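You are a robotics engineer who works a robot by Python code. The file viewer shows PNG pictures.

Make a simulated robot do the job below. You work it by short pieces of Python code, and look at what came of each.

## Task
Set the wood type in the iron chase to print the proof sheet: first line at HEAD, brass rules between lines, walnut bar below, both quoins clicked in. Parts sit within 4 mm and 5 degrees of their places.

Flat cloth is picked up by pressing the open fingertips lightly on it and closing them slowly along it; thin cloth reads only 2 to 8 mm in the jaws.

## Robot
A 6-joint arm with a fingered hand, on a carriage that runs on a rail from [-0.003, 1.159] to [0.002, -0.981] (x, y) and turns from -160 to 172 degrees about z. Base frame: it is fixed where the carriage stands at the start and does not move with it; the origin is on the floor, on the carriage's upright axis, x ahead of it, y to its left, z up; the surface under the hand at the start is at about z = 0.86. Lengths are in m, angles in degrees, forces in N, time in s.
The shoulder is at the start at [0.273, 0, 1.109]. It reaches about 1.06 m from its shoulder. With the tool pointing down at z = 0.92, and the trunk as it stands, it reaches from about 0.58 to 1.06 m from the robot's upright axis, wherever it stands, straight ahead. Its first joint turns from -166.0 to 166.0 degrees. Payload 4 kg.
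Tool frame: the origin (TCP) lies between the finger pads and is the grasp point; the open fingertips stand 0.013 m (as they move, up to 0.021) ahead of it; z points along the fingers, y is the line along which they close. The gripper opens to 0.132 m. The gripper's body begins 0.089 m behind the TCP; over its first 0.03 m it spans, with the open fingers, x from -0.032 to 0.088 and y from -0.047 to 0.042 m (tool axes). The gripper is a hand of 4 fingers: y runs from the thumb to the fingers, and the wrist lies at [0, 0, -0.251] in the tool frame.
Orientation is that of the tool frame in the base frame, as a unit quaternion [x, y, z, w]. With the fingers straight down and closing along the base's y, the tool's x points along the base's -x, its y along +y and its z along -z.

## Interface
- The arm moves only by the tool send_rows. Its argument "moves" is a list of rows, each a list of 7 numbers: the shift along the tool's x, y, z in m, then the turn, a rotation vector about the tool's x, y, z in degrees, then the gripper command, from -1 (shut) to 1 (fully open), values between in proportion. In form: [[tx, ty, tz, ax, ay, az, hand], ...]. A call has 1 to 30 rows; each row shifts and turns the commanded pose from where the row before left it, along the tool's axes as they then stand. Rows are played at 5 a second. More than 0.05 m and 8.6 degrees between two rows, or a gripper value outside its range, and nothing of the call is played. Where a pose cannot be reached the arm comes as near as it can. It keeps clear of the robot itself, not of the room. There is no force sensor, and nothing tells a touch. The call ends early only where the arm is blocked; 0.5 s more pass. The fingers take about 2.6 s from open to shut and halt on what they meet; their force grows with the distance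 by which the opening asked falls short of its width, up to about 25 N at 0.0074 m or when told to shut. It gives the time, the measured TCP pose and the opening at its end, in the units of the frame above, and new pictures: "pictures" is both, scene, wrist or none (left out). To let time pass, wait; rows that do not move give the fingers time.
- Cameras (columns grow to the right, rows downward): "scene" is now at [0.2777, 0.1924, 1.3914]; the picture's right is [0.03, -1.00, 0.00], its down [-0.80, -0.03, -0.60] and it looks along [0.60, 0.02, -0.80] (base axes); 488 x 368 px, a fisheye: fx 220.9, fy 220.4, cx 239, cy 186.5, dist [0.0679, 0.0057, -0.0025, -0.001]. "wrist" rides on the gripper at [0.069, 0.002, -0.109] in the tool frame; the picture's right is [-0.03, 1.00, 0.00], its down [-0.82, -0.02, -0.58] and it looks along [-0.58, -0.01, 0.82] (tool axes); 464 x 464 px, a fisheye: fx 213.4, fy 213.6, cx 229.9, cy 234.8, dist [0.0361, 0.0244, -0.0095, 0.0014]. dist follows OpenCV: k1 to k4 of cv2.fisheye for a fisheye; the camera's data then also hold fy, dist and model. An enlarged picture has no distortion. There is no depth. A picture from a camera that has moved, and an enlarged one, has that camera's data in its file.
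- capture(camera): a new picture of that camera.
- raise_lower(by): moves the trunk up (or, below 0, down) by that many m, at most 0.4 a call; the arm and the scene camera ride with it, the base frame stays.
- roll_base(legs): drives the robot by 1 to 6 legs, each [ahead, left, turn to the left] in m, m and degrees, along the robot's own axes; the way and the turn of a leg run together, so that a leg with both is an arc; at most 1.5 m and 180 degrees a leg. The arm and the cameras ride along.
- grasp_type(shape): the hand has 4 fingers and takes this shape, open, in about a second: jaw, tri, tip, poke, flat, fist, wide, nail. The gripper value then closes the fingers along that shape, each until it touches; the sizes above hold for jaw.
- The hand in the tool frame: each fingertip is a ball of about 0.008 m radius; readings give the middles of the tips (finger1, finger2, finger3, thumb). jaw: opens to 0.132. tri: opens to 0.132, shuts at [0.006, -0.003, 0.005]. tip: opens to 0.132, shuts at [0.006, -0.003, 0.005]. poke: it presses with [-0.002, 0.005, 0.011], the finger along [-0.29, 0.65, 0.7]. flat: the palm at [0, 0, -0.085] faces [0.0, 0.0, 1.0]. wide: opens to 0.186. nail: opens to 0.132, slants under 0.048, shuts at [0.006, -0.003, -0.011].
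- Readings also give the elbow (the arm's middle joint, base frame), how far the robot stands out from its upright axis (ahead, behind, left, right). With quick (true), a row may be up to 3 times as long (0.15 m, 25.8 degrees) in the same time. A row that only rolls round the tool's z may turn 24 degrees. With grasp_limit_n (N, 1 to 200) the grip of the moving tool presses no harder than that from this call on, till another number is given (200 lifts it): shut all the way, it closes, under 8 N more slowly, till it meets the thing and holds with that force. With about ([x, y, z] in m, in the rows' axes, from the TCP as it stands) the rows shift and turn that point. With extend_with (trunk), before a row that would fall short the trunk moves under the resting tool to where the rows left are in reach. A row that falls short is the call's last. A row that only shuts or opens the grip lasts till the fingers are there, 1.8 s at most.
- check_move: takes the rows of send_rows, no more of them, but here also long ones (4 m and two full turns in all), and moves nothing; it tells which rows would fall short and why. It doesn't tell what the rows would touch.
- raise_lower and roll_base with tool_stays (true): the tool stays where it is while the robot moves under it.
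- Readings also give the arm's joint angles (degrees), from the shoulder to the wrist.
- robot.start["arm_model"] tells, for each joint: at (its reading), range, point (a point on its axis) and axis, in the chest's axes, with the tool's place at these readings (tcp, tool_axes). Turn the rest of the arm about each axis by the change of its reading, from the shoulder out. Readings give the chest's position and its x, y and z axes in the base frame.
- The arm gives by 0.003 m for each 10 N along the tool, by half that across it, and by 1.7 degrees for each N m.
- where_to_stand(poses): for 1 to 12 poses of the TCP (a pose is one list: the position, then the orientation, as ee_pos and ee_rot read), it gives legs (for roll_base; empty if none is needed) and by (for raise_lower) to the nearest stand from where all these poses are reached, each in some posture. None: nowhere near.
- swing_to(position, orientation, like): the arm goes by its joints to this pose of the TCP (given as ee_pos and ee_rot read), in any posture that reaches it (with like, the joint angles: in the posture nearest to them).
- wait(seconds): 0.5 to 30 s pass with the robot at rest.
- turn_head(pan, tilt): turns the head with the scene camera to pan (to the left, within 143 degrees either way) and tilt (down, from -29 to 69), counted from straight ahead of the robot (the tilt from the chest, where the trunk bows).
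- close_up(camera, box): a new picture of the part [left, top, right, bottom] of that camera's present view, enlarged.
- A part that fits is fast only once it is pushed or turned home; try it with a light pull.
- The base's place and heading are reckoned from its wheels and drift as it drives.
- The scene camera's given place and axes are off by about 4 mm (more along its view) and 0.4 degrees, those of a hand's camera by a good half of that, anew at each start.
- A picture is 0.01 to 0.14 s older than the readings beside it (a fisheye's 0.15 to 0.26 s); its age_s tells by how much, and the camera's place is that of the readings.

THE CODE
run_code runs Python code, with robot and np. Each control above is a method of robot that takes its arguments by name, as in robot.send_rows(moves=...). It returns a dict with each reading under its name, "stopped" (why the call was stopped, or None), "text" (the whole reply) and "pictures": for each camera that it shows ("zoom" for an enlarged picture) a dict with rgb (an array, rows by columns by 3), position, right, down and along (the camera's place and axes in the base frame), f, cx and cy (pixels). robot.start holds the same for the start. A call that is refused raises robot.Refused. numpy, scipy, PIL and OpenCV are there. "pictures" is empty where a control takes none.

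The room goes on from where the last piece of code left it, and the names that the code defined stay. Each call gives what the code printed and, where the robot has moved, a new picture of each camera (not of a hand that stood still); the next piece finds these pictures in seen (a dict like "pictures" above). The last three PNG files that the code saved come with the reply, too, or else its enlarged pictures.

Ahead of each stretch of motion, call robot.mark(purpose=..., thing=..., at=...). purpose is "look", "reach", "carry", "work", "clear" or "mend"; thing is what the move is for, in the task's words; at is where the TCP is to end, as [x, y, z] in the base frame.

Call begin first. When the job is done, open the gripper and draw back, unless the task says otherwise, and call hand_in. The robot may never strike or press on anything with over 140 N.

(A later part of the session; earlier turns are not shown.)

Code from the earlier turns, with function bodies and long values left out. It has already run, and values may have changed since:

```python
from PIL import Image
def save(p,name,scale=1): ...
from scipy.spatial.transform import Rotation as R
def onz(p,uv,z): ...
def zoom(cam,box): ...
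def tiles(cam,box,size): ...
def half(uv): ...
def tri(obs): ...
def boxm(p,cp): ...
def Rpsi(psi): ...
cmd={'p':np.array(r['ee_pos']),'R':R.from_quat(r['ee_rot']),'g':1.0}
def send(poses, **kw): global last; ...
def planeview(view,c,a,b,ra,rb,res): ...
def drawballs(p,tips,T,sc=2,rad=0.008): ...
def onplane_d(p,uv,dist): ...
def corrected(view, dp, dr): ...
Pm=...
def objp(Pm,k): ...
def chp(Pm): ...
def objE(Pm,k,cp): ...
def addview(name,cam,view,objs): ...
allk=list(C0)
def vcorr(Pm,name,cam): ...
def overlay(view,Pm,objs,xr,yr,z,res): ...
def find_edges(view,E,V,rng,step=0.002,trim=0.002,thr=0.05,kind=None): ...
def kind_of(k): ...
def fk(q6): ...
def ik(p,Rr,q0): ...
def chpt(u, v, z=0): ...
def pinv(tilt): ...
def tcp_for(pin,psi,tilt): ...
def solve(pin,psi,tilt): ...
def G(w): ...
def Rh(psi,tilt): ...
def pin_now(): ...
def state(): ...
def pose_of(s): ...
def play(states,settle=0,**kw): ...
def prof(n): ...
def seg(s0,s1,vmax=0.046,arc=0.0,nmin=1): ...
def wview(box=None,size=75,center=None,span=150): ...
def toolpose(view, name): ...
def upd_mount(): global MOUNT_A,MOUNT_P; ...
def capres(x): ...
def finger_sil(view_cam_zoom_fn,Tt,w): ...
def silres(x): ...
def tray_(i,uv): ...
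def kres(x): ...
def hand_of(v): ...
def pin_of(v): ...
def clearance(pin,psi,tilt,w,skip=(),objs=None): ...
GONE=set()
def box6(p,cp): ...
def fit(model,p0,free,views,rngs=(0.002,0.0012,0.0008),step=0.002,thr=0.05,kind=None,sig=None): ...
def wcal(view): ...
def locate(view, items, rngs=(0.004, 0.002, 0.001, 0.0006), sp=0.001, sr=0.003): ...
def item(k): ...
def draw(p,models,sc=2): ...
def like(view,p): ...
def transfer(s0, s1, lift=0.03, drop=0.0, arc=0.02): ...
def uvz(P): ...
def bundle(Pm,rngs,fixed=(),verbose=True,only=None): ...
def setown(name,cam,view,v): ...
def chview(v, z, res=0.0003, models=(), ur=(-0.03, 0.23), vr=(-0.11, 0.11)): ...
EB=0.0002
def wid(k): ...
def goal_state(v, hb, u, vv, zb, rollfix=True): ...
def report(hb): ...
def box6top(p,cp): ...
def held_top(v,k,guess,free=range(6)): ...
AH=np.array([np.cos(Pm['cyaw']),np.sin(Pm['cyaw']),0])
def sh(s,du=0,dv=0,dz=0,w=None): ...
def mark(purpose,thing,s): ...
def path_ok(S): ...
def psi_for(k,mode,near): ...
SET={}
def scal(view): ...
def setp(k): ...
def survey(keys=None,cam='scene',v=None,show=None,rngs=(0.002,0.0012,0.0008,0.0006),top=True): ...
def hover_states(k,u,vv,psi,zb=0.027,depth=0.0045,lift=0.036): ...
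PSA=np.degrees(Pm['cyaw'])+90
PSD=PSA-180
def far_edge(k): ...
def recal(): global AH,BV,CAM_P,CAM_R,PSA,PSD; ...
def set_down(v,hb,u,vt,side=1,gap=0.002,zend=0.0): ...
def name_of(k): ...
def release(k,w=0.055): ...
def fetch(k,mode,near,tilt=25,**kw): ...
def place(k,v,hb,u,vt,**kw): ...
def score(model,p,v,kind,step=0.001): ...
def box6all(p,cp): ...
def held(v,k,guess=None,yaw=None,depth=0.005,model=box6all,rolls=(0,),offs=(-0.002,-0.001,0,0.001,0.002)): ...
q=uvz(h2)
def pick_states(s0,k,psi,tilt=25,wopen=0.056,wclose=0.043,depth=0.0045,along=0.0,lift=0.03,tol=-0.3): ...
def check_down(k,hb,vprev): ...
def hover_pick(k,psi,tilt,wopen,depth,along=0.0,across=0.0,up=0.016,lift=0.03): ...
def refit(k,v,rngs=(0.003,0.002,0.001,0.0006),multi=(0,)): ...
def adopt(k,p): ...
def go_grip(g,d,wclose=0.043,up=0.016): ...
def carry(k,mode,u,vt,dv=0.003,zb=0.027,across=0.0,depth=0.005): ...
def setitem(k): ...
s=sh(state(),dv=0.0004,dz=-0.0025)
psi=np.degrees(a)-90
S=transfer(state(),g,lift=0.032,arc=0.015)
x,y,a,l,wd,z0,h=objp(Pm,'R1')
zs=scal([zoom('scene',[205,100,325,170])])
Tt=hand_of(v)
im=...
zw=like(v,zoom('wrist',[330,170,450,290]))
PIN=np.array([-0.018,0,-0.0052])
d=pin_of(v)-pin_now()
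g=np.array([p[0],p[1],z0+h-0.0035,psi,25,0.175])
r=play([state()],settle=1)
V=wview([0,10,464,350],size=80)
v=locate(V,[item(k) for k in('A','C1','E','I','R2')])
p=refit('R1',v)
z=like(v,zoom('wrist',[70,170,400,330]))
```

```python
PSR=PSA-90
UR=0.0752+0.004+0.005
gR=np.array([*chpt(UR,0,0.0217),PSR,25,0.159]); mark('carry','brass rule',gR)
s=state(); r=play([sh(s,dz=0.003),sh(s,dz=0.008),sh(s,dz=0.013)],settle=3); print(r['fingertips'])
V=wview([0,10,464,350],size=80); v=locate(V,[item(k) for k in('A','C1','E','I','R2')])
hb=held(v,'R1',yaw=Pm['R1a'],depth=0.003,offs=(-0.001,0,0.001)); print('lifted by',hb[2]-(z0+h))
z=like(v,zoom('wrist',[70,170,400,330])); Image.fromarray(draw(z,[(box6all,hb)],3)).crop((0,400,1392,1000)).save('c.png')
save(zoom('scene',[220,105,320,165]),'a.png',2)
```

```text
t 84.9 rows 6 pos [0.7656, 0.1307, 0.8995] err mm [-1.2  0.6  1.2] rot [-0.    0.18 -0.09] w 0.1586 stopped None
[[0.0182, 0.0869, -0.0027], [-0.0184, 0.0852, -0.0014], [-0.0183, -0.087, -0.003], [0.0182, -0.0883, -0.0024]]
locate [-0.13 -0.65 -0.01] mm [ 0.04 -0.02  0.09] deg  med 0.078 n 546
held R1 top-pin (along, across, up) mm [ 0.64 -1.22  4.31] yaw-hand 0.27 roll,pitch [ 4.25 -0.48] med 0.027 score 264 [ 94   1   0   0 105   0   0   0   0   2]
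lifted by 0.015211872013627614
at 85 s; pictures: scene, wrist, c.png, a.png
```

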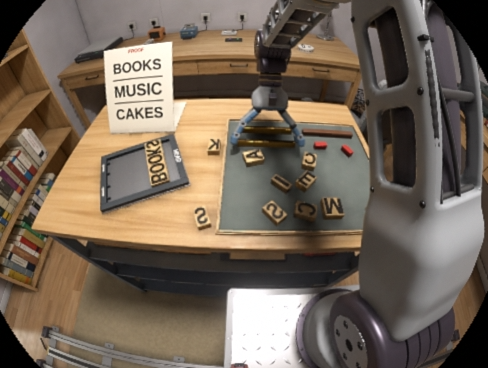

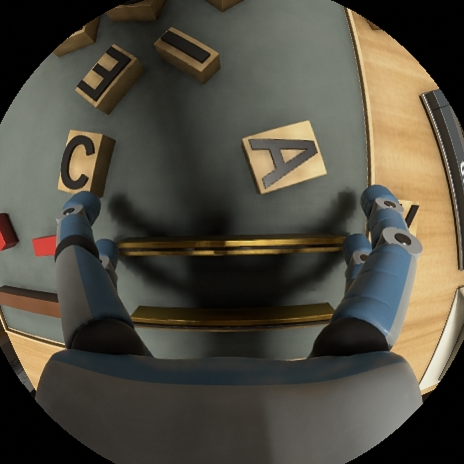

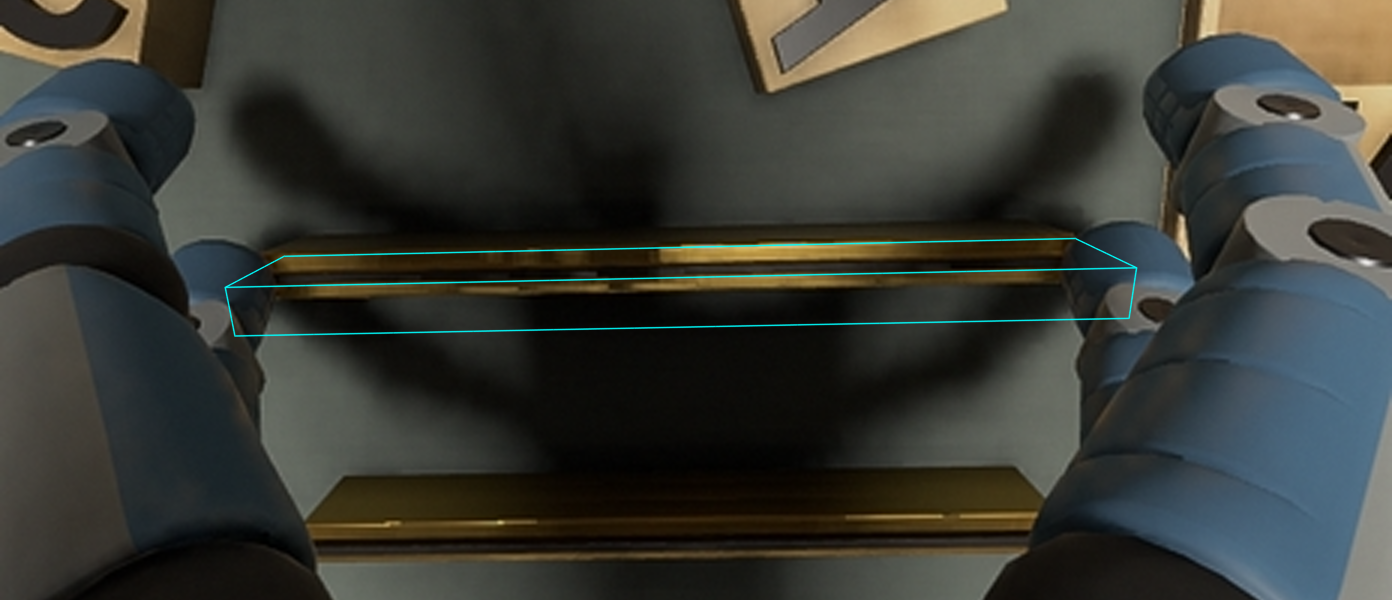

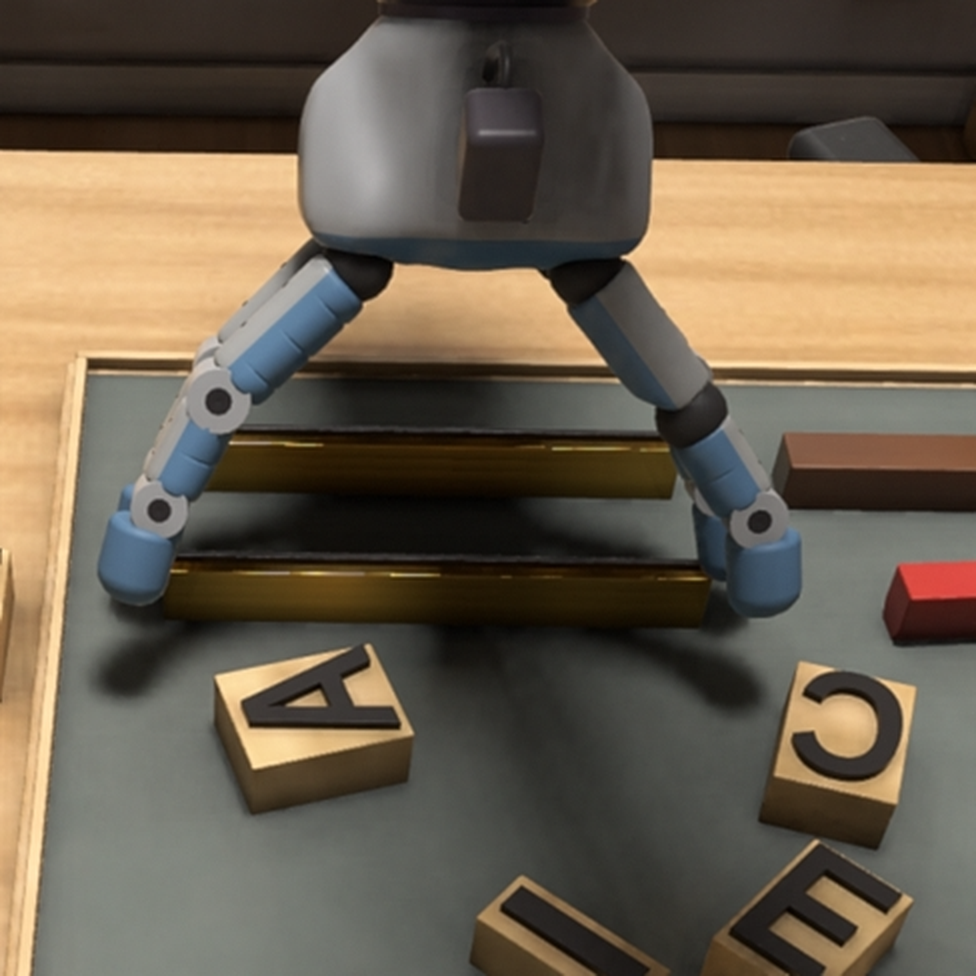

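```python
cmd['roll']=0.0
def pad(s): s=np.array(s,float); return np.r_[s,0.0] if len(s)==6 else s
def Rh(psi,tilt,roll=0.0): return Rpsi(psi)*R.from_euler('y',tilt,degrees=True)*R.from_euler('x',roll,degrees=True)
def state(): return np.array([*pin_now(),cmd['psi'],cmd['tilt'],cmd['w'],cmd['roll']])
def pose_of(s): s=pad(s); Rr=Rh(s[3],s[4],s[6]); return (s[:3]-Rr.apply(PIN),Rr,G(s[5]))
def play(states,settle=0,**kw):
    states=[pad(s) for s in states]; states+=[states[-1]]*settle
    P=[pose_of(s) for s in states]; p,Rr=cmd['p'],cmd['R']
    for pp,RR,g in P:
        assert np.linalg.norm(pp-p)<0.0499 and np.degrees((Rr.inv()*RR).magnitude())<8.59,(np.linalg.norm(pp-p),np.degrees((Rr.inv()*RR).magnitude())); p,Rr=pp,RR
    r=send(P,**kw); e=states[-1]; cmd.update(psi=e[3],tilt=e[4],w=e[5],roll=e[6]); return r
_seg=seg; _transfer=transfer
def seg(s0,s1,**kw): return _seg(pad(s0),pad(s1),**kw)
def transfer(s0,s1,**kw): return _transfer(pad(s0),pad(s1),**kw)
PIN4=np.array([0,0,0.005]); PIN2=np.array([-0.018,0,0.005])
p=refit('R1',v); 
PIN=PIN4.copy()
x,y,a,l,wd,z0,h=objp(Pm,'R1'); psi=np.degrees(a)-180
g=np.array([x,y-0.014,z0+h-0.006,psi,0,0.020,0])
s0=state(); print(s0)
a1=sh(s0,dz=0.012); a2=sh(s0,dz=0.028); a2[5]=0.15
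S=[a1]+seg(a2,sh(g,dz=0.030),arc=0.008,nmin=14)+[sh(g,dz=0.024),sh(g,dz=0.021)]
low=min((pose_of(s)[0]+pose_of(s)[1].apply([sx*0.018,sy*(s[5]/2+0.008),0.005]))[2] for s in S for sx in(1,-1) for sy in(1,-1)); print('lowest tip centre over type top',low-(z0+0.023)); assert path_ok(S)
mark('mend','brass rule',g); r=play(S,settle=4); print(r['fingertips'])
V=wview([0,10,464,350],size=80); v=locate(V,[item(k) for k in('C1','E','I','BAR','CH','K2')]); d=pin_of(v)-pin_now(); print('pin-cmd',(d*1000).round(2))
p=refit('R1',v); Tt=hand_of(v)
zw=like(v,zoom('wrist',[130,140,330,340])); Image.fromarray(drawballs(zw,r['fingertips'],Tt,2)).save('a.png'); save(zoom('scene',[235,95,305,165]),'b.png',2)
```

```text
R1 moved [-1.22 -1.91] 0.15 med 0.08 n 255 score 297
[ 0.76464313  0.13006549  0.89377956  0.08606162 25.          0.159
  0.        ]
lowest tip centre over type top 0.008100995578128711
joint margins [150.  84.  35. 152.  40.  92.] max step 9.9 min |j6| None end [-14.  23. 112.   0.  45.  14.]
t 89.6 rows 21 pos [0.7846, 0.1169, 0.9074] err mm [-0.1 -0.5  0.7] rot [ 0.16  0.16 -0.09] w 0.1043 stopped None
[[0.0179, 0.0123, 0.0028], [-0.0177, 0.0787, 0.0007], [-0.0178, -0.0804, 0.0004], [0.0181, -0.0512, 0.0063]]
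locate [ 0.41  0.33 -0.69] mm [ 0.14 -0.06  0.05] deg  med 0.071 n 337
pin-cmd [-1.64  0.96  0.49]
R1 moved [-1.32 -2.02] 0.16 med 0.09 n 164 score 201
at 91 s; pictures: scene, wrist, a.png, b.png
```

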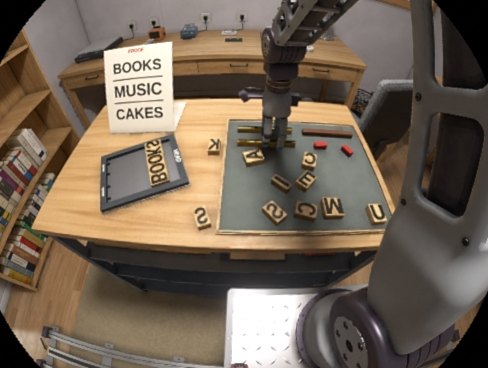

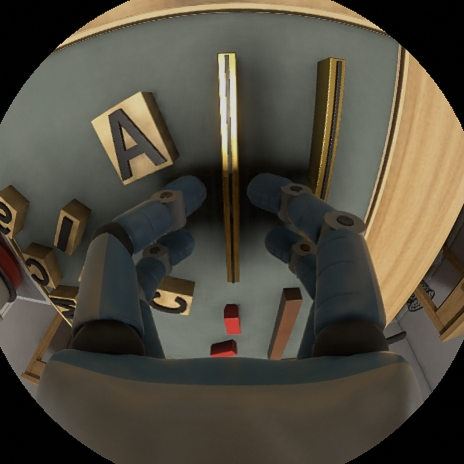

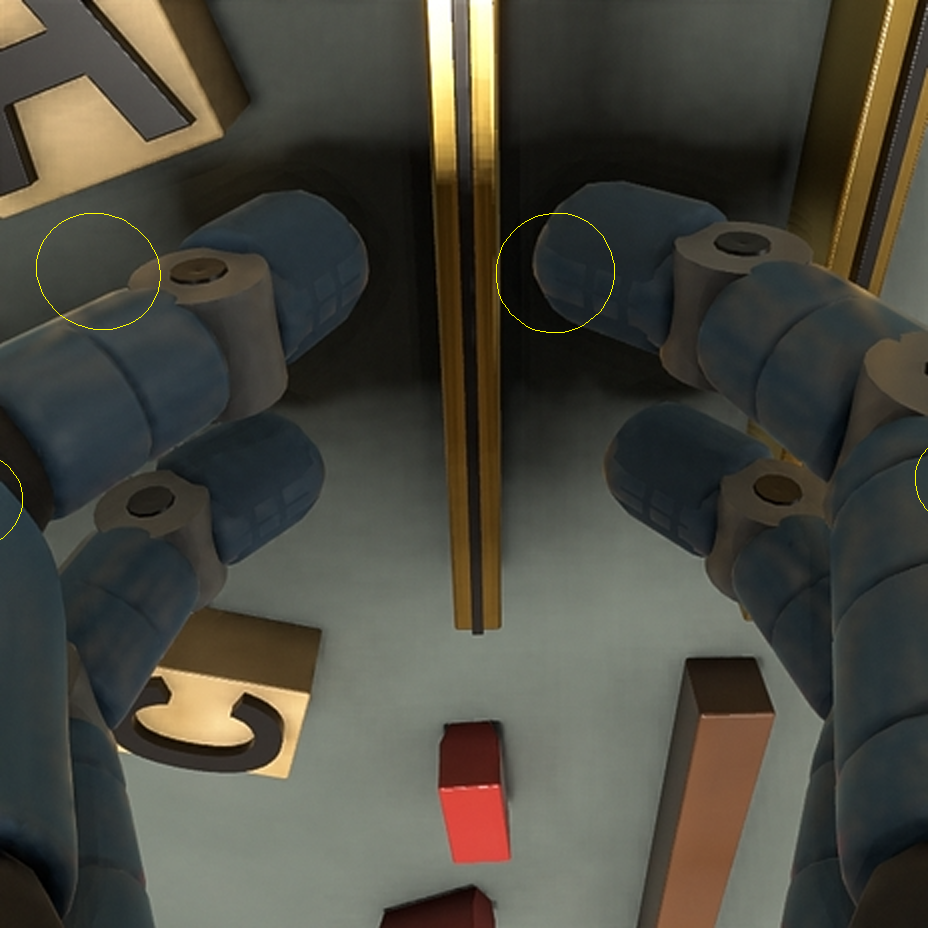

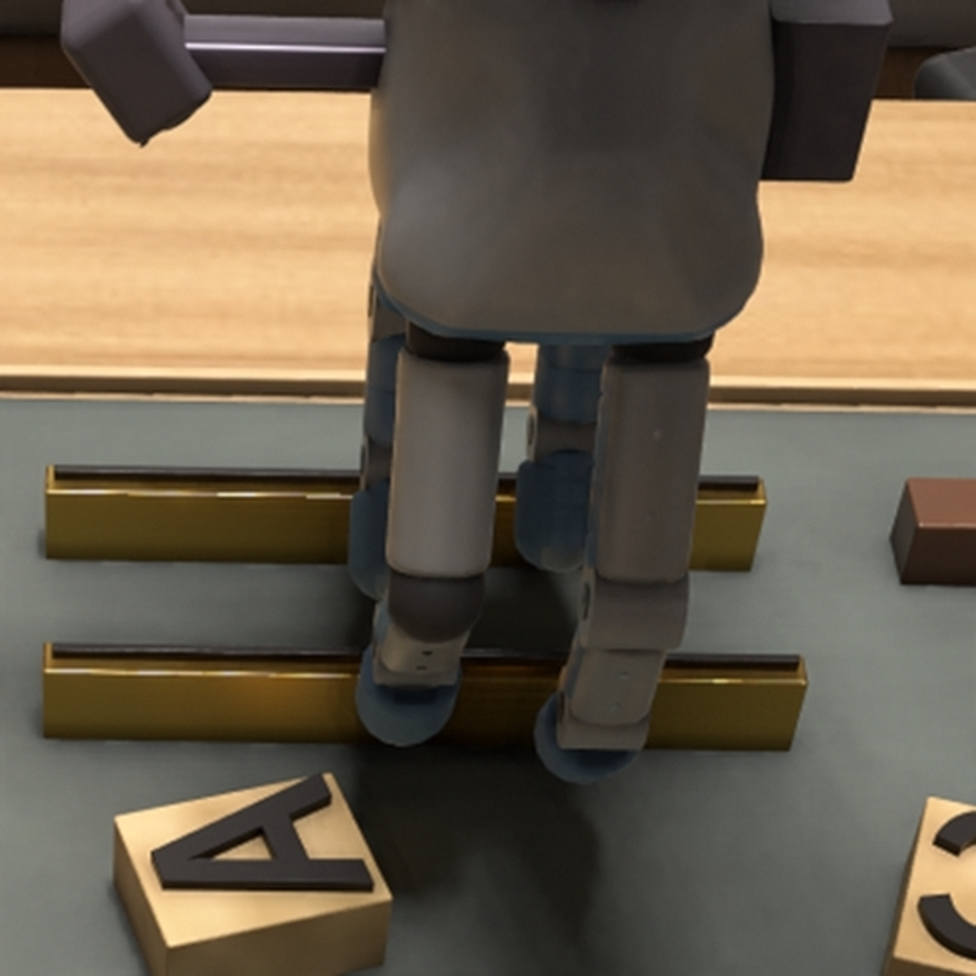

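```python
r=robot.wait(seconds=0.8); last=r; print(r['fingertips'],r['grip_width'])
V=wview([0,10,464,350],size=80); v=locate(V,[item(k) for k in('C1','E','I','BAR','R2','Q1')]); d=pin_of(v)-pin_now(); print('pin-cmd',(d*1000).round(2))
vs=scal(tiles('scene',[190,115,395,235],42))
p=refit('R1',v); adopt('R1',p); Tt=hand_of(v)
Image.fromarray(overlay(vs,Pm,[k for k in allk if k not in GONE],(0.50,0.90),(-0.2,0.32),0.885,0.0005)).save('b.png')
zw=like(v,zoom('wrist',[130,140,330,340])); Image.fromarray(drawballs(zw,r['fingertips'],Tt,2)).save('a.png')
```

```text
[[0.0177, 0.0189, 0.0049], [-0.0189, 0.018, 0.0054], [-0.0177, -0.0182, 0.0046], [0.0184, -0.0174, 0.0045]] 0.0197
locate [ 0.38  0.31 -0.58] mm [ 0.15 -0.09  0.04] deg  med 0.079 n 469
pin-cmd [-1.62  0.97  0.58]
R1 moved [-1.28 -1.99] 0.16 med 0.09 n 164 score 198
at 92 s; pictures: scene, wrist, b.png, a.png
```

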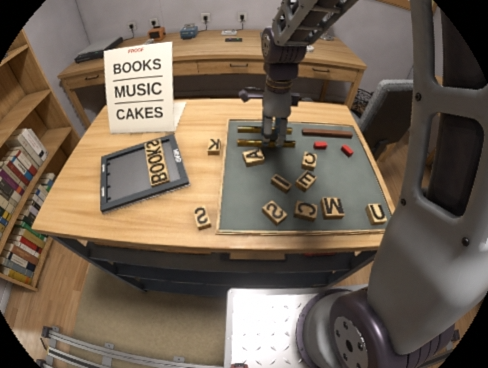

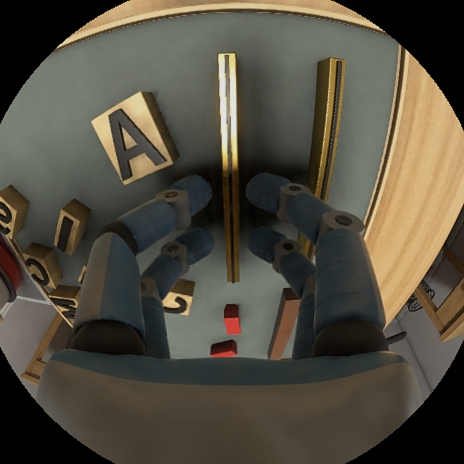

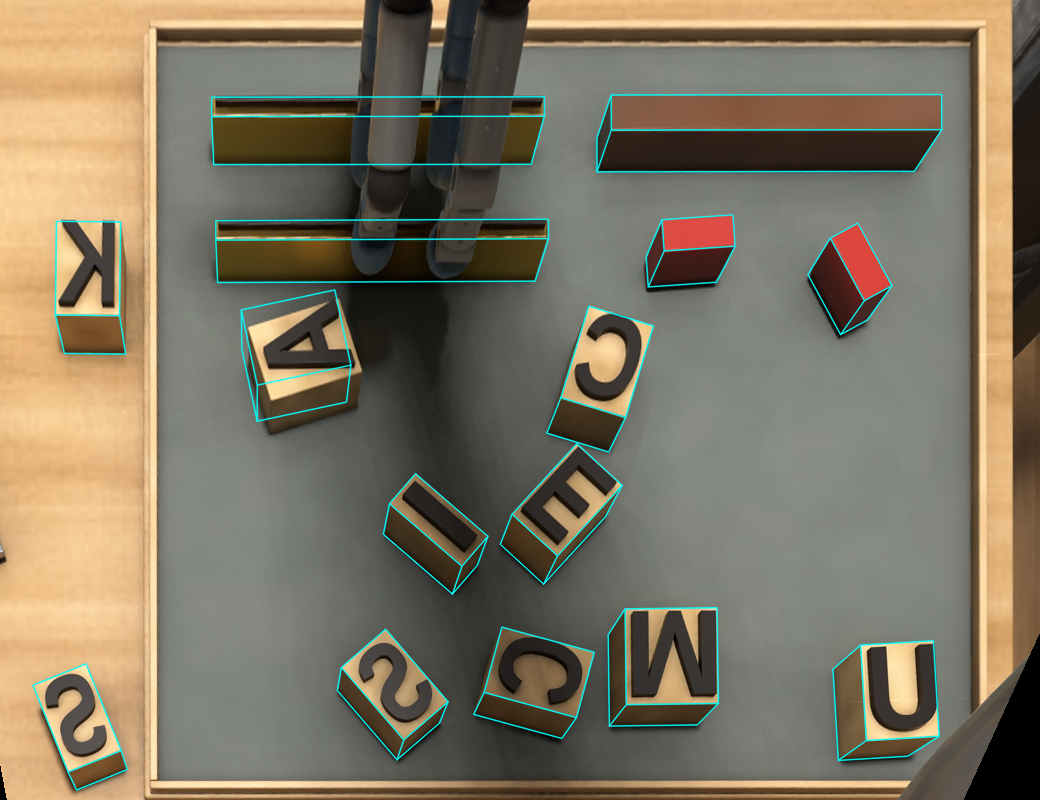

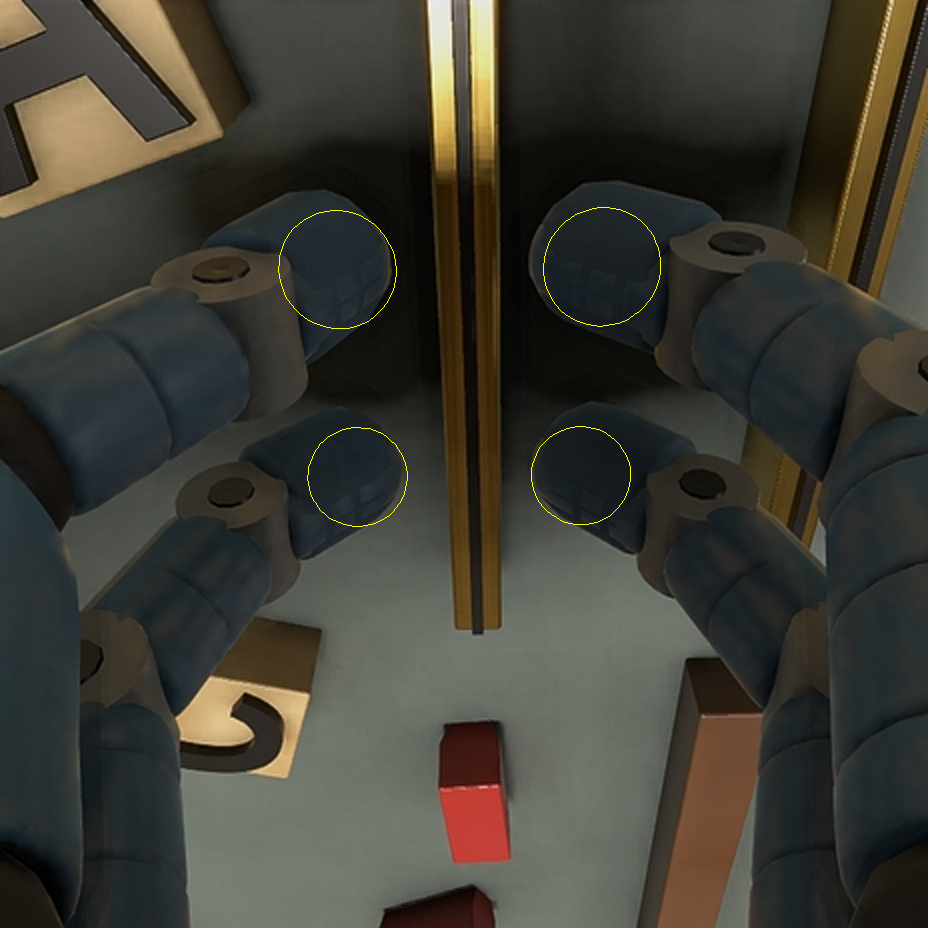

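```python
Pm['Ax']-=0.0045; Pm['Ay']-=0.0045; Pm['Aa']+=np.radians(5); adopt('A',refit('A',vs,multi=(-0.001,0.001)))
x,y,a,l,wd,z0,h=objp(Pm,'R1'); g=np.array([x,y-0.012,z0+h-0.006,np.degrees(a)-180,0,0.020,0]); g[:3]-=d
print(clearance(g[:3]+d+[0,-0.018,0],g[3],0,0.020,skip=['R1']))
c=g.copy(); c[5]=0.002
r=play([sh(g,dz=0.013),sh(g,dz=0.004),g,g,c,c],settle=2); print(r['fingertips'],r['grip_width'])
UR=0.0752+0.032+0.005
gR=np.array([*chpt(UR,0,0.0137),PSD,0,0.002,0]); gR[:3]+=Rh(PSD,0).apply([-0.012,0,0]); mark('carry','brass rule',gR)
s=state(); r=play([sh(s,dz=0.003),sh(s,dz=0.009),sh(s,dz=0.015)],settle=2); print(r['fingertips'],r['grip_width'])
save(zoom('scene',[225,105,305,165]),'a.png',2)
```

```text
A moved [-1.49  0.02] 0.56 med 0.03 n 121 score 193
{}
t 94.5 rows 8 pos [0.7825, 0.1163, 0.8849] err mm [-2.6 -0.2 -0.2] rot [ 0.16  0.16 -0.25] w 0.0057 stopped None
[[0.0175, 0.0099, 0.0048], [-0.0179, 0.0097, 0.0045], [-0.018, -0.0089, 0.0048], [0.0183, -0.0087, 0.0054]] 0.0057
t 95.6 rows 5 pos [0.7836, 0.1162, 0.8999] err mm [-1.5 -0.3 -0.2] rot [-0.    0.16 -0.25] w 0.0058 stopped None
[[0.0175, 0.0099, 0.0048], [-0.0179, 0.0097, 0.0045], [-0.018, -0.0089, 0.0048], [0.0183, -0.0087, 0.0054]] 0.0058
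at 96 s; pictures: scene, wrist, a.png
```

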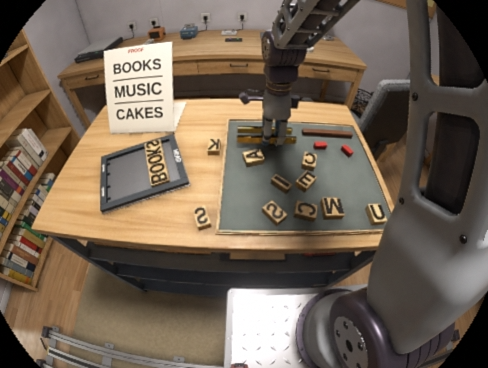

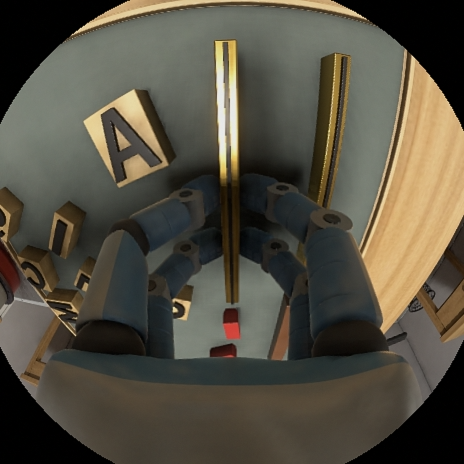

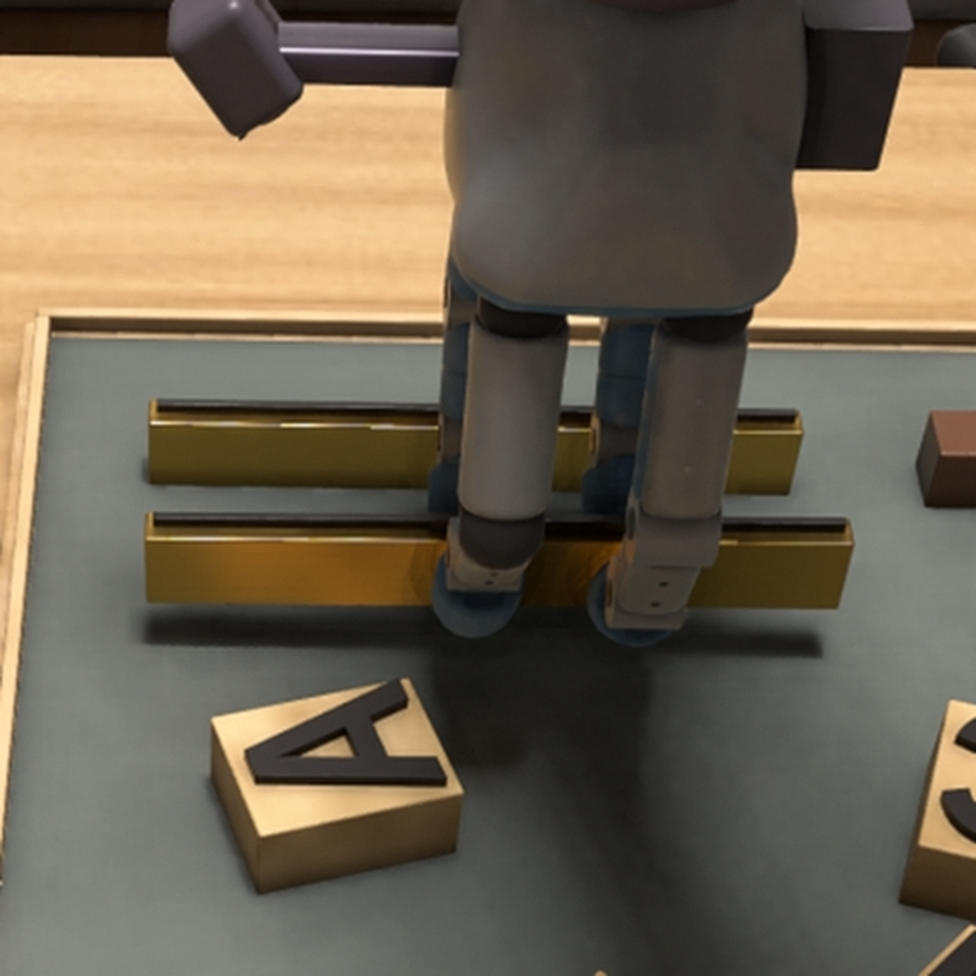

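```python
S=transfer(state(),sh(gR,dz=0.040),lift=0.022,arc=0.012)+[sh(gR,dz=z) for z in(0.029,0.021,0.017,0.016)]; assert path_ok(S)
r=play(S,settle=4); GONE.add('R1'); print(r['fingertips'])
def locate_ch(extra=(),**kw):
    V=wview([0,10,464,360],size=80); return locate(V,[item('CH')]+[setitem(k) for k in extra],**{'rngs':(0.003,0.002,0.001,0.0006),**kw})
v=locate_ch(['B','O1','O2','K1','S3']); print('pin-cmd',((uvz(pin_of(v))-uvz(pin_now()))*1000).round(2))
l,w,z0,h=objp(Pm,'R1')[3:]
hb=held(v,'R1',guess=[*(pin_of(v)+[0,0,0.006]+Rh(PSD,0).apply([0.0115,0,0])),Pm['cyaw']+np.pi/2,0,0,l,w,h],offs=(-0.001,0,0.001),model=box6top)
def ends(hb):
    M=R.from_euler('ZYX',[hb[3],hb[5],hb[4]])
    for sg in(1,-1): print('end bottom',(uvz(hb[:3]+M.apply([sg*(hb[6]+EB)/2,0,-hb[8]]))*1000).round(2))
ends(hb); print('walls',Pm['cW']*500)
Image.fromarray(np.hstack([draw(like(v,zoom('wrist',b)),[(box6all,hb),item('CH')[:2]],1.5) for b in([185,15,275,105],[185,255,275,345])])).save('a.png')
save(zoom('scene',[105,125,195,215]),'b.png',2)
```

```text
joint margins [111.  83.  35. 164.  58.  53.] max step 13.1 min |j6| None end [-53.  35.  91.   0.  54. 119.]
t 99.7 rows 20 pos [0.6689, 0.4829, 0.9006] err mm [-1.4  1.3  0.4] rot [0.4  0.32 0.23] w 0.0057 stopped None
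[[0.0175, 0.0099, 0.0048], [-0.0179, 0.0097, 0.0045], [-0.0178, -0.0103, 0.0047], [0.0183, -0.0087, 0.0054]]
locate [ 0.74 -0.52 -0.15] mm [-0.03 -0.03  0.07] deg  med 0.084 n 718
pin-cmd [ 0.37 -0.12  1.11]
held R1 top-pin (along, across, up) mm [11.32  0.02  9.36] yaw-hand -0.25 roll,pitch [0.06 0.93] med 0.019 score 283 [105   0 105   1]
end bottom [112.69  81.78  19.17]
end bottom [112.54 -84.03  21.87]
walls 84.04916611590312
at 100 s; pictures: scene, wrist, a.png, b.png
```

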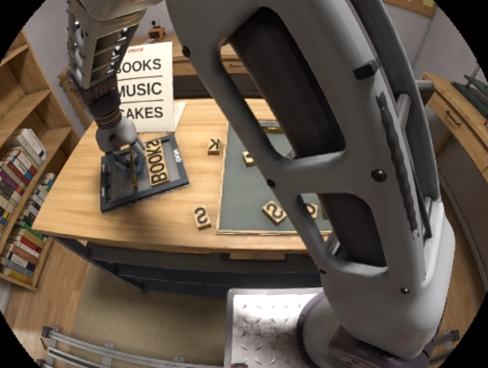

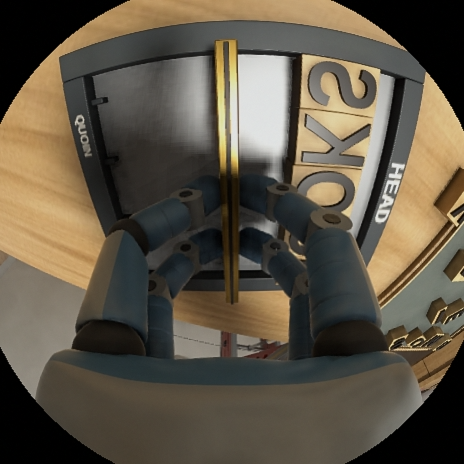

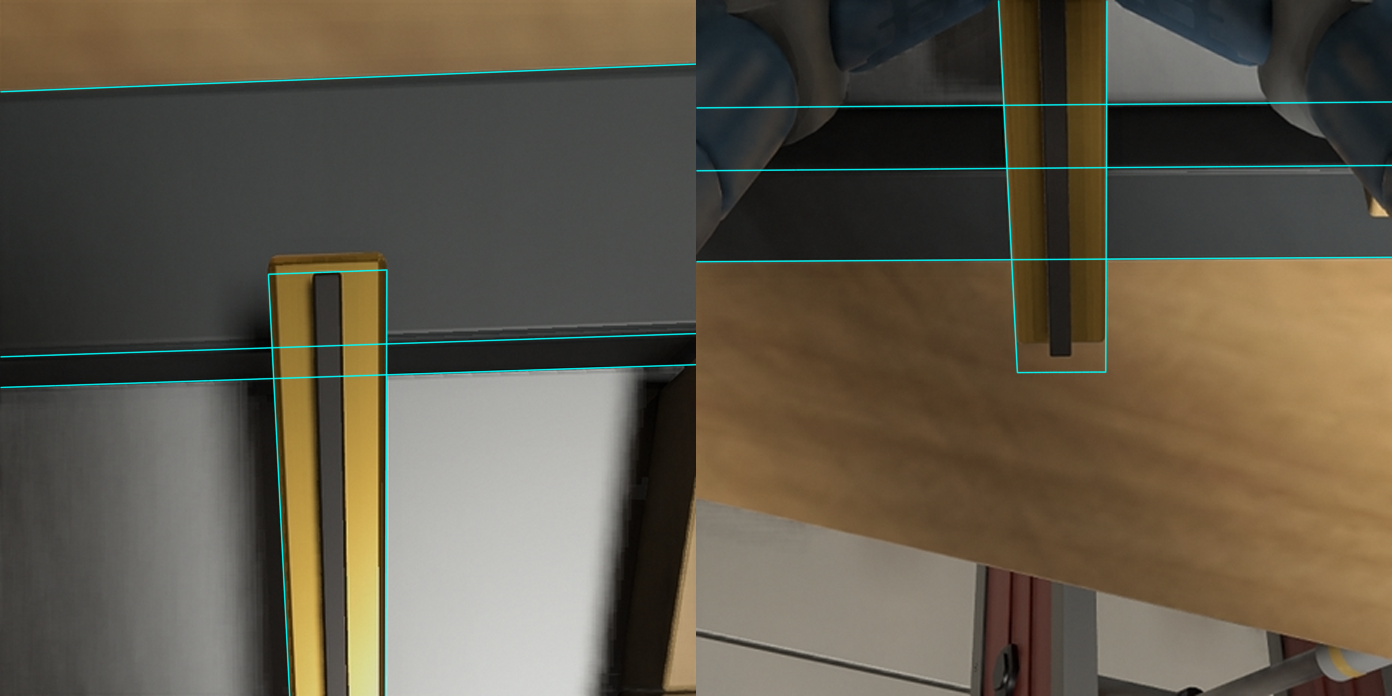

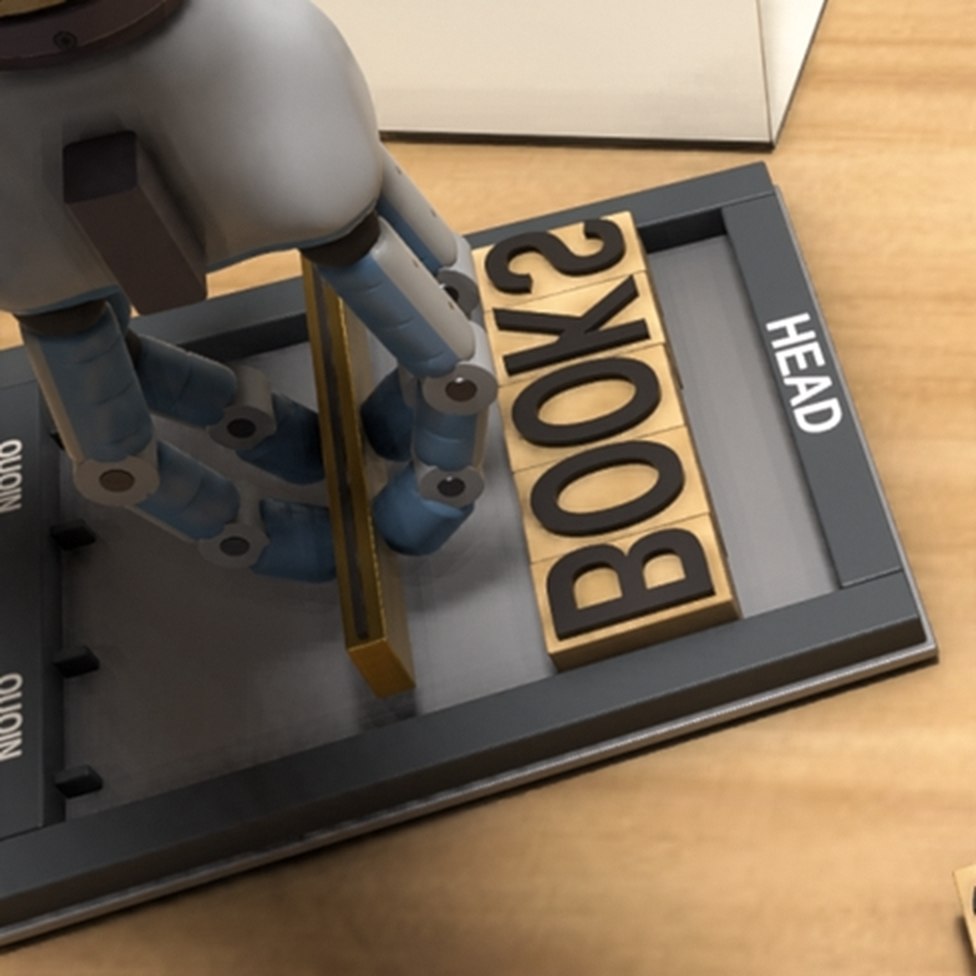

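```python
za=like(v,zoom('wrist',[185,15,275,105])); zb=like(v,zoom('wrist',[185,255,275,345]))
for zt in(0.035,0.036,0.037,0.038):
    A=uvz(onz(za,q((326,263)) if False else (np.array((326,263))+0.5)/1.5-0.5,Pm['czb']+zt)[0]); B=uvz(onz(zb,(np.array((1062-696,342))+0.5)/1.5-0.5,Pm['czb']+zt)[0])
    C=uvz(onz(za,(np.array((326,255))+0.5)/1.5-0.5,Pm['czb']+zt-0.0198)[0])
    print(zt,(A*1000).round(2),(B*1000).round(2),'len',round((A[1]-B[1])*1000,2),'far bottom edge',(C*1000).round(2))
zs=scal([zoom('scene',[105,125,195,215])])[0]
X,err=tri([(zs,half((367,645))),(zb,(np.array((1062-696,342))+0.5)/1.5-0.5)]); print('near end top',uvz(X)*1000,err)
print('pin',uvz(pin_of(v))*1000)
```

```text
0.035 [112.82  83.49  35.  ] [112.46 -87.16  35.  ] len 170.64 far bottom edge [113.21  89.34  15.2 ]
0.036 [112.8   83.22  36.  ] [112.44 -85.81  36.  ] len 169.03 far bottom edge [113.19  89.07  16.2 ]
0.037 [112.78  82.95  37.  ] [112.42 -84.47  37.  ] len 167.41 far bottom edge [113.17  88.8   17.2 ]
0.038 [112.76  82.68  38.  ] [112.4  -83.12  38.  ] len 165.8 far bottom edge [113.15  88.52  18.2 ]
near end top [112.39717156 -81.56897041  39.19466203] [np.float64(2.7023846648768765e-05), np.float64(3.35097193107594e-05)]
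pin [112.57037642 -12.12193636  30.80990471]
at 100 s; pictures: 1303_zoom.png, 1304_zoom.png, 1305_zoom.png
```

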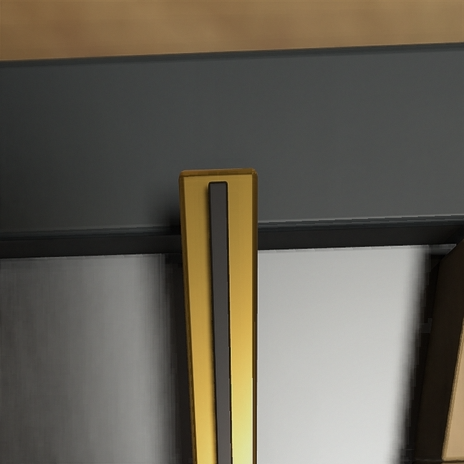

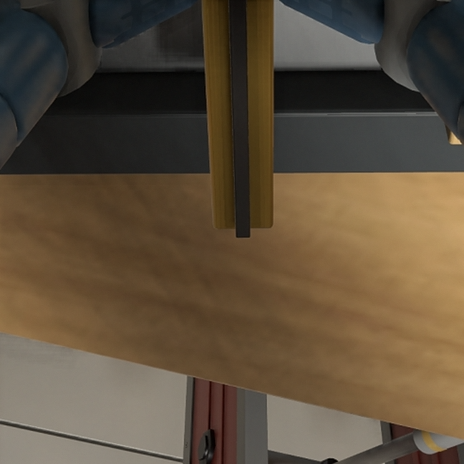

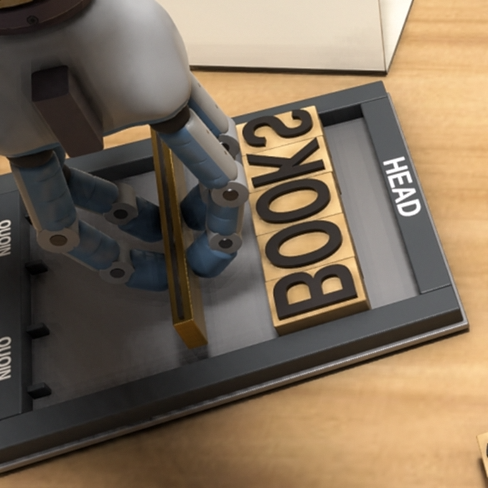

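```python
s=sh(state(),dv=-0.0004)
r=play([sh(s,dz=-z) for z in(0.004,0.009,0.014,0.017,0.0182)],settle=1)
s=sh(state(),w=0.018); mark('clear','brass rule',sh(s,dz=0.022)); play([s,s])
def push_state(u_face,vv,z,w=0.080,roll=-15.0,psi=None):
    # u_face: where the pads of the foot-side fingers stand; z: height of their tip centres
    psi=PSD if psi is None else psi; Rr=Rh(psi,0,roll); sg=1 if Rh(psi,0).apply([0,1,0])@AH>0 else -1
    return np.array([*(chpt(u_face+0.008,vv,z)+Rr.apply([0,sg*(w/2+0.008),0])),psi,0,w,roll])
UF=0.1176
def tips_uvz(s):
    p,Rr,g=pose_of(s); return np.array([uvz(p+Rr.apply([0,sy*(s[5]/2+0.008),0.005])) for sy in(1,-1)])*1000
S=[sh(s,dz=0.008),sh(s,dz=0.02)]
for f in np.linspace(0,1,7)[1:]:
    S.append(push_state(UF+0.004,-0.012*(1-f),0.040-0.016*f**2,w=0.018+0.062*f,roll=-15*f))
S+=[push_state(UF+0.004,0,z) for z in(0.017,0.012,0.0095)]+[push_state(UF+du,0,0.0093) for du in(0.002,-0.001,-0.004)]
for q_ in S: print(tips_uvz(q_).round(0).tolist())
assert path_ok(S); mark('work','brass rule and first line',push_state(0.058,0,0.0093)); r=play(S,settle=3); print(r['fingertips'])
v=locate_ch(['K1','S3']); Tt=hand_of(v); print([ (uvz(Tt[0]+Tt[1].apply(t))*1000).round(1) for t in r['fingertips']])
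save(zoom('scene',[115,135,185,205]),'b.png',2); Image.fromarray(chview(v,0.0198,0.00025,[item('CH')[:2]])).save('a.png')
```

```text
t 101.0 rows 6 pos [0.668, 0.4809, 0.8836] err mm [-1.9 -0.6  1.6] rot [0.42 0.21 0.23] w 0.0057 stopped None
t 102.4 rows 2 pos [0.668, 0.481, 0.8838] err mm [-1.9 -0.5  1.8] rot [0.42 0.21 0.23] w 0.0203 stopped None
[[95.0, -12.0, 20.0], [129.0, -12.0, 20.0]]
[[95.0, -12.0, 32.0], [129.0, -12.0, 32.0]]
[[85.0, -10.0, 41.0], [130.0, -10.0, 40.0]]
[[75.0, -8.0, 43.0], [130.0, -8.0, 38.0]]
[[65.0, -6.0, 44.0], [130.0, -6.0, 36.0]]
[[55.0, -4.0, 46.0], [130.0, -4.0, 33.0]]
[[46.0, -2.0, 47.0], [130.0, -2.0, 29.0]]
[[37.0, 0.0, 49.0], [130.0, 0.0, 24.0]]
[[37.0, 0.0, 42.0], [130.0, 0.0, 17.0]]
[[37.0, 0.0, 37.0], [130.0, 0.0, 12.0]]
[[37.0, 0.0, 34.0], [130.0, 0.0, 10.0]]
[[35.0, 0.0, 34.0], [128.0, 0.0, 9.0]]
[[32.0, 0.0, 34.0], [125.0, 0.0, 9.0]]
[[29.0, 0.0, 34.0], [122.0, 0.0, 9.0]]
joint margins [109.  78.  56. 150.  50.  43.] max step 2.8 min |j6| None end [-55.  40.  86. -14.  63. 128.]
t 106.3 rows 17 pos [0.6949, 0.4548, 0.8933] err mm [-0.8  0.9  1.3] rot [0.36 0.32 0.06] w 0.0839 stopped None
[[0.0174, 0.0473, 0.0057], [-0.0181, 0.0479, 0.0056], [-0.018, -0.0482, 0.0058], [0.0182, -0.0497, 0.0056]]
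locate [1.97 1.36 1.78] mm [0.39 0.15 0.07] deg  med 0.107 n 691
[array([31.9, 16.8, 35.6]), array([ 31.3, -18.7,  35.9]), array([124.4, -18.7,  12.3]), array([126. ,  17.5,  12. ])]
at 106 s; pictures: scene, wrist, b.png, a.png
```

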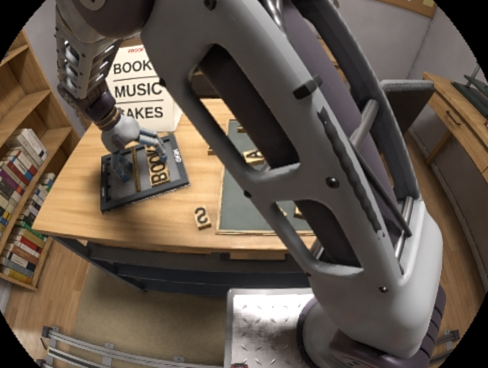

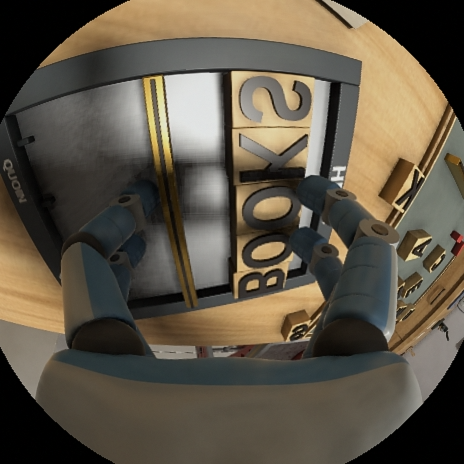

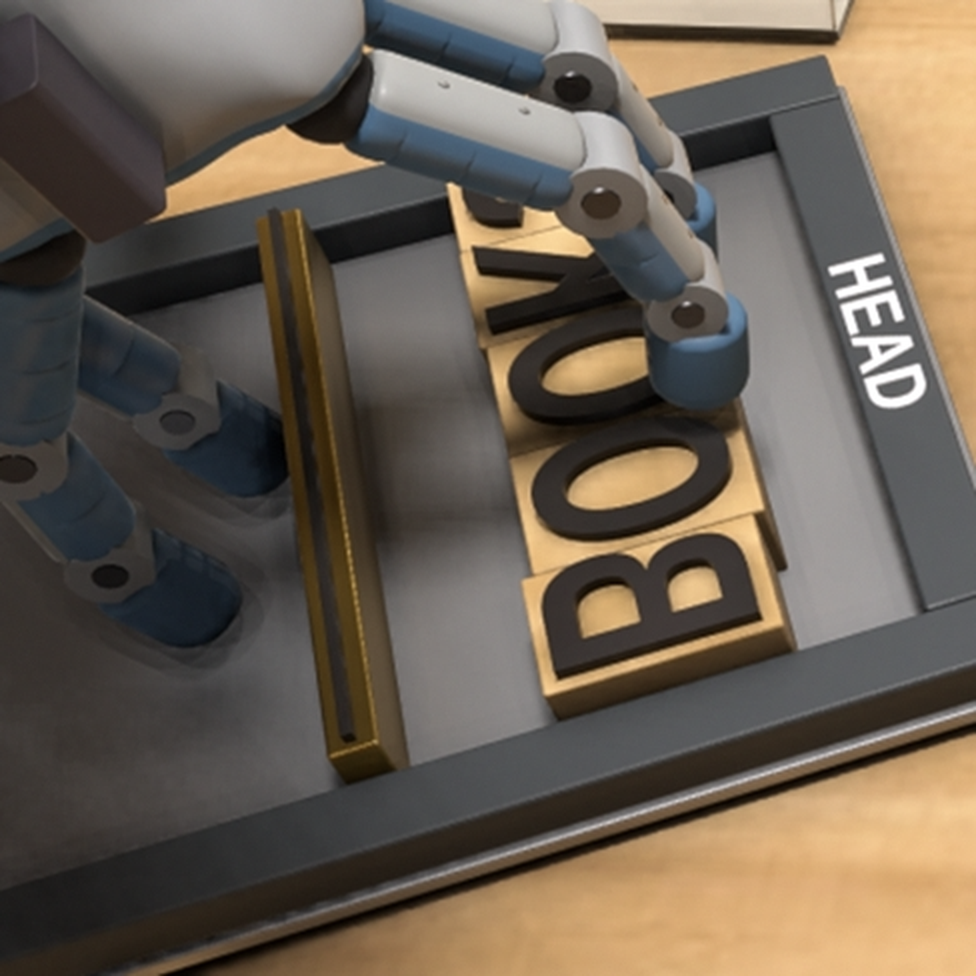

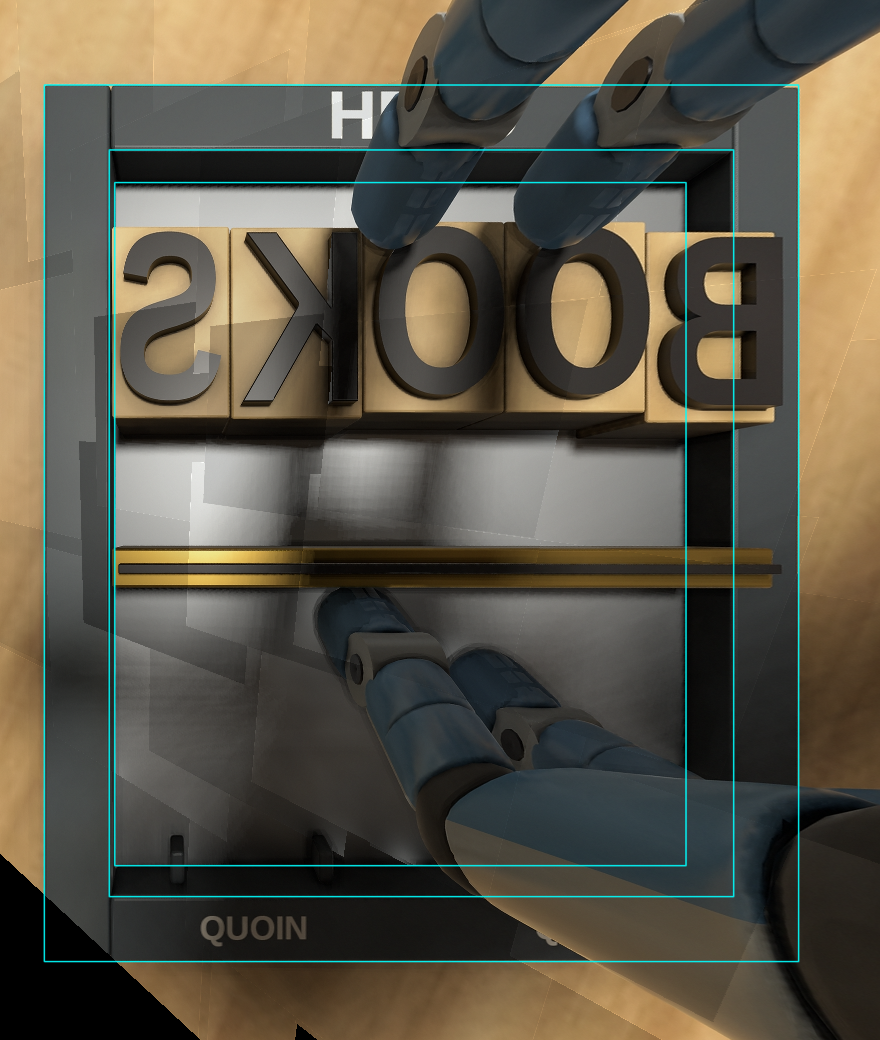

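```python
r=robot.wait(seconds=0.5); last=r; print(r['fingertips'],r['grip_width'],r['time_s'])
v=locate_ch(['K1','S3','B'],sp=0.0007); Tt=hand_of(v); print([ (uvz(Tt[0]+Tt[1].apply(t))*1000).round(1) for t in r['fingertips']])
print('pin-cmd',((uvz(pin_of(v))-uvz(pin_now()))*1000).round(2))
save(zoom('scene',[115,135,185,205]),'b.png',2); Image.fromarray(chview(v,0.0198,0.00025,[item('CH')[:2]])).save('a.png')
```

```text
[[0.0174, 0.0473, 0.0057], [-0.0178, 0.0471, 0.0052], [-0.0185, -0.046, 0.0054], [0.018, -0.0477, 0.0052]] 0.0778 106.8
locate [0.91 0.54 0.13] mm [ 0.11 -0.1   0.  ] deg  med 0.117 n 752
[array([30.4, 16.7, 34.8]), array([ 30.7, -18.5,  35.2]), array([120.7, -19.1,  11.3]), array([122.4,  17.4,  11.1])]
pin-cmd [ 1.08 -0.65  1.71]
at 107 s; pictures: scene, wrist, b.png, a.png
```

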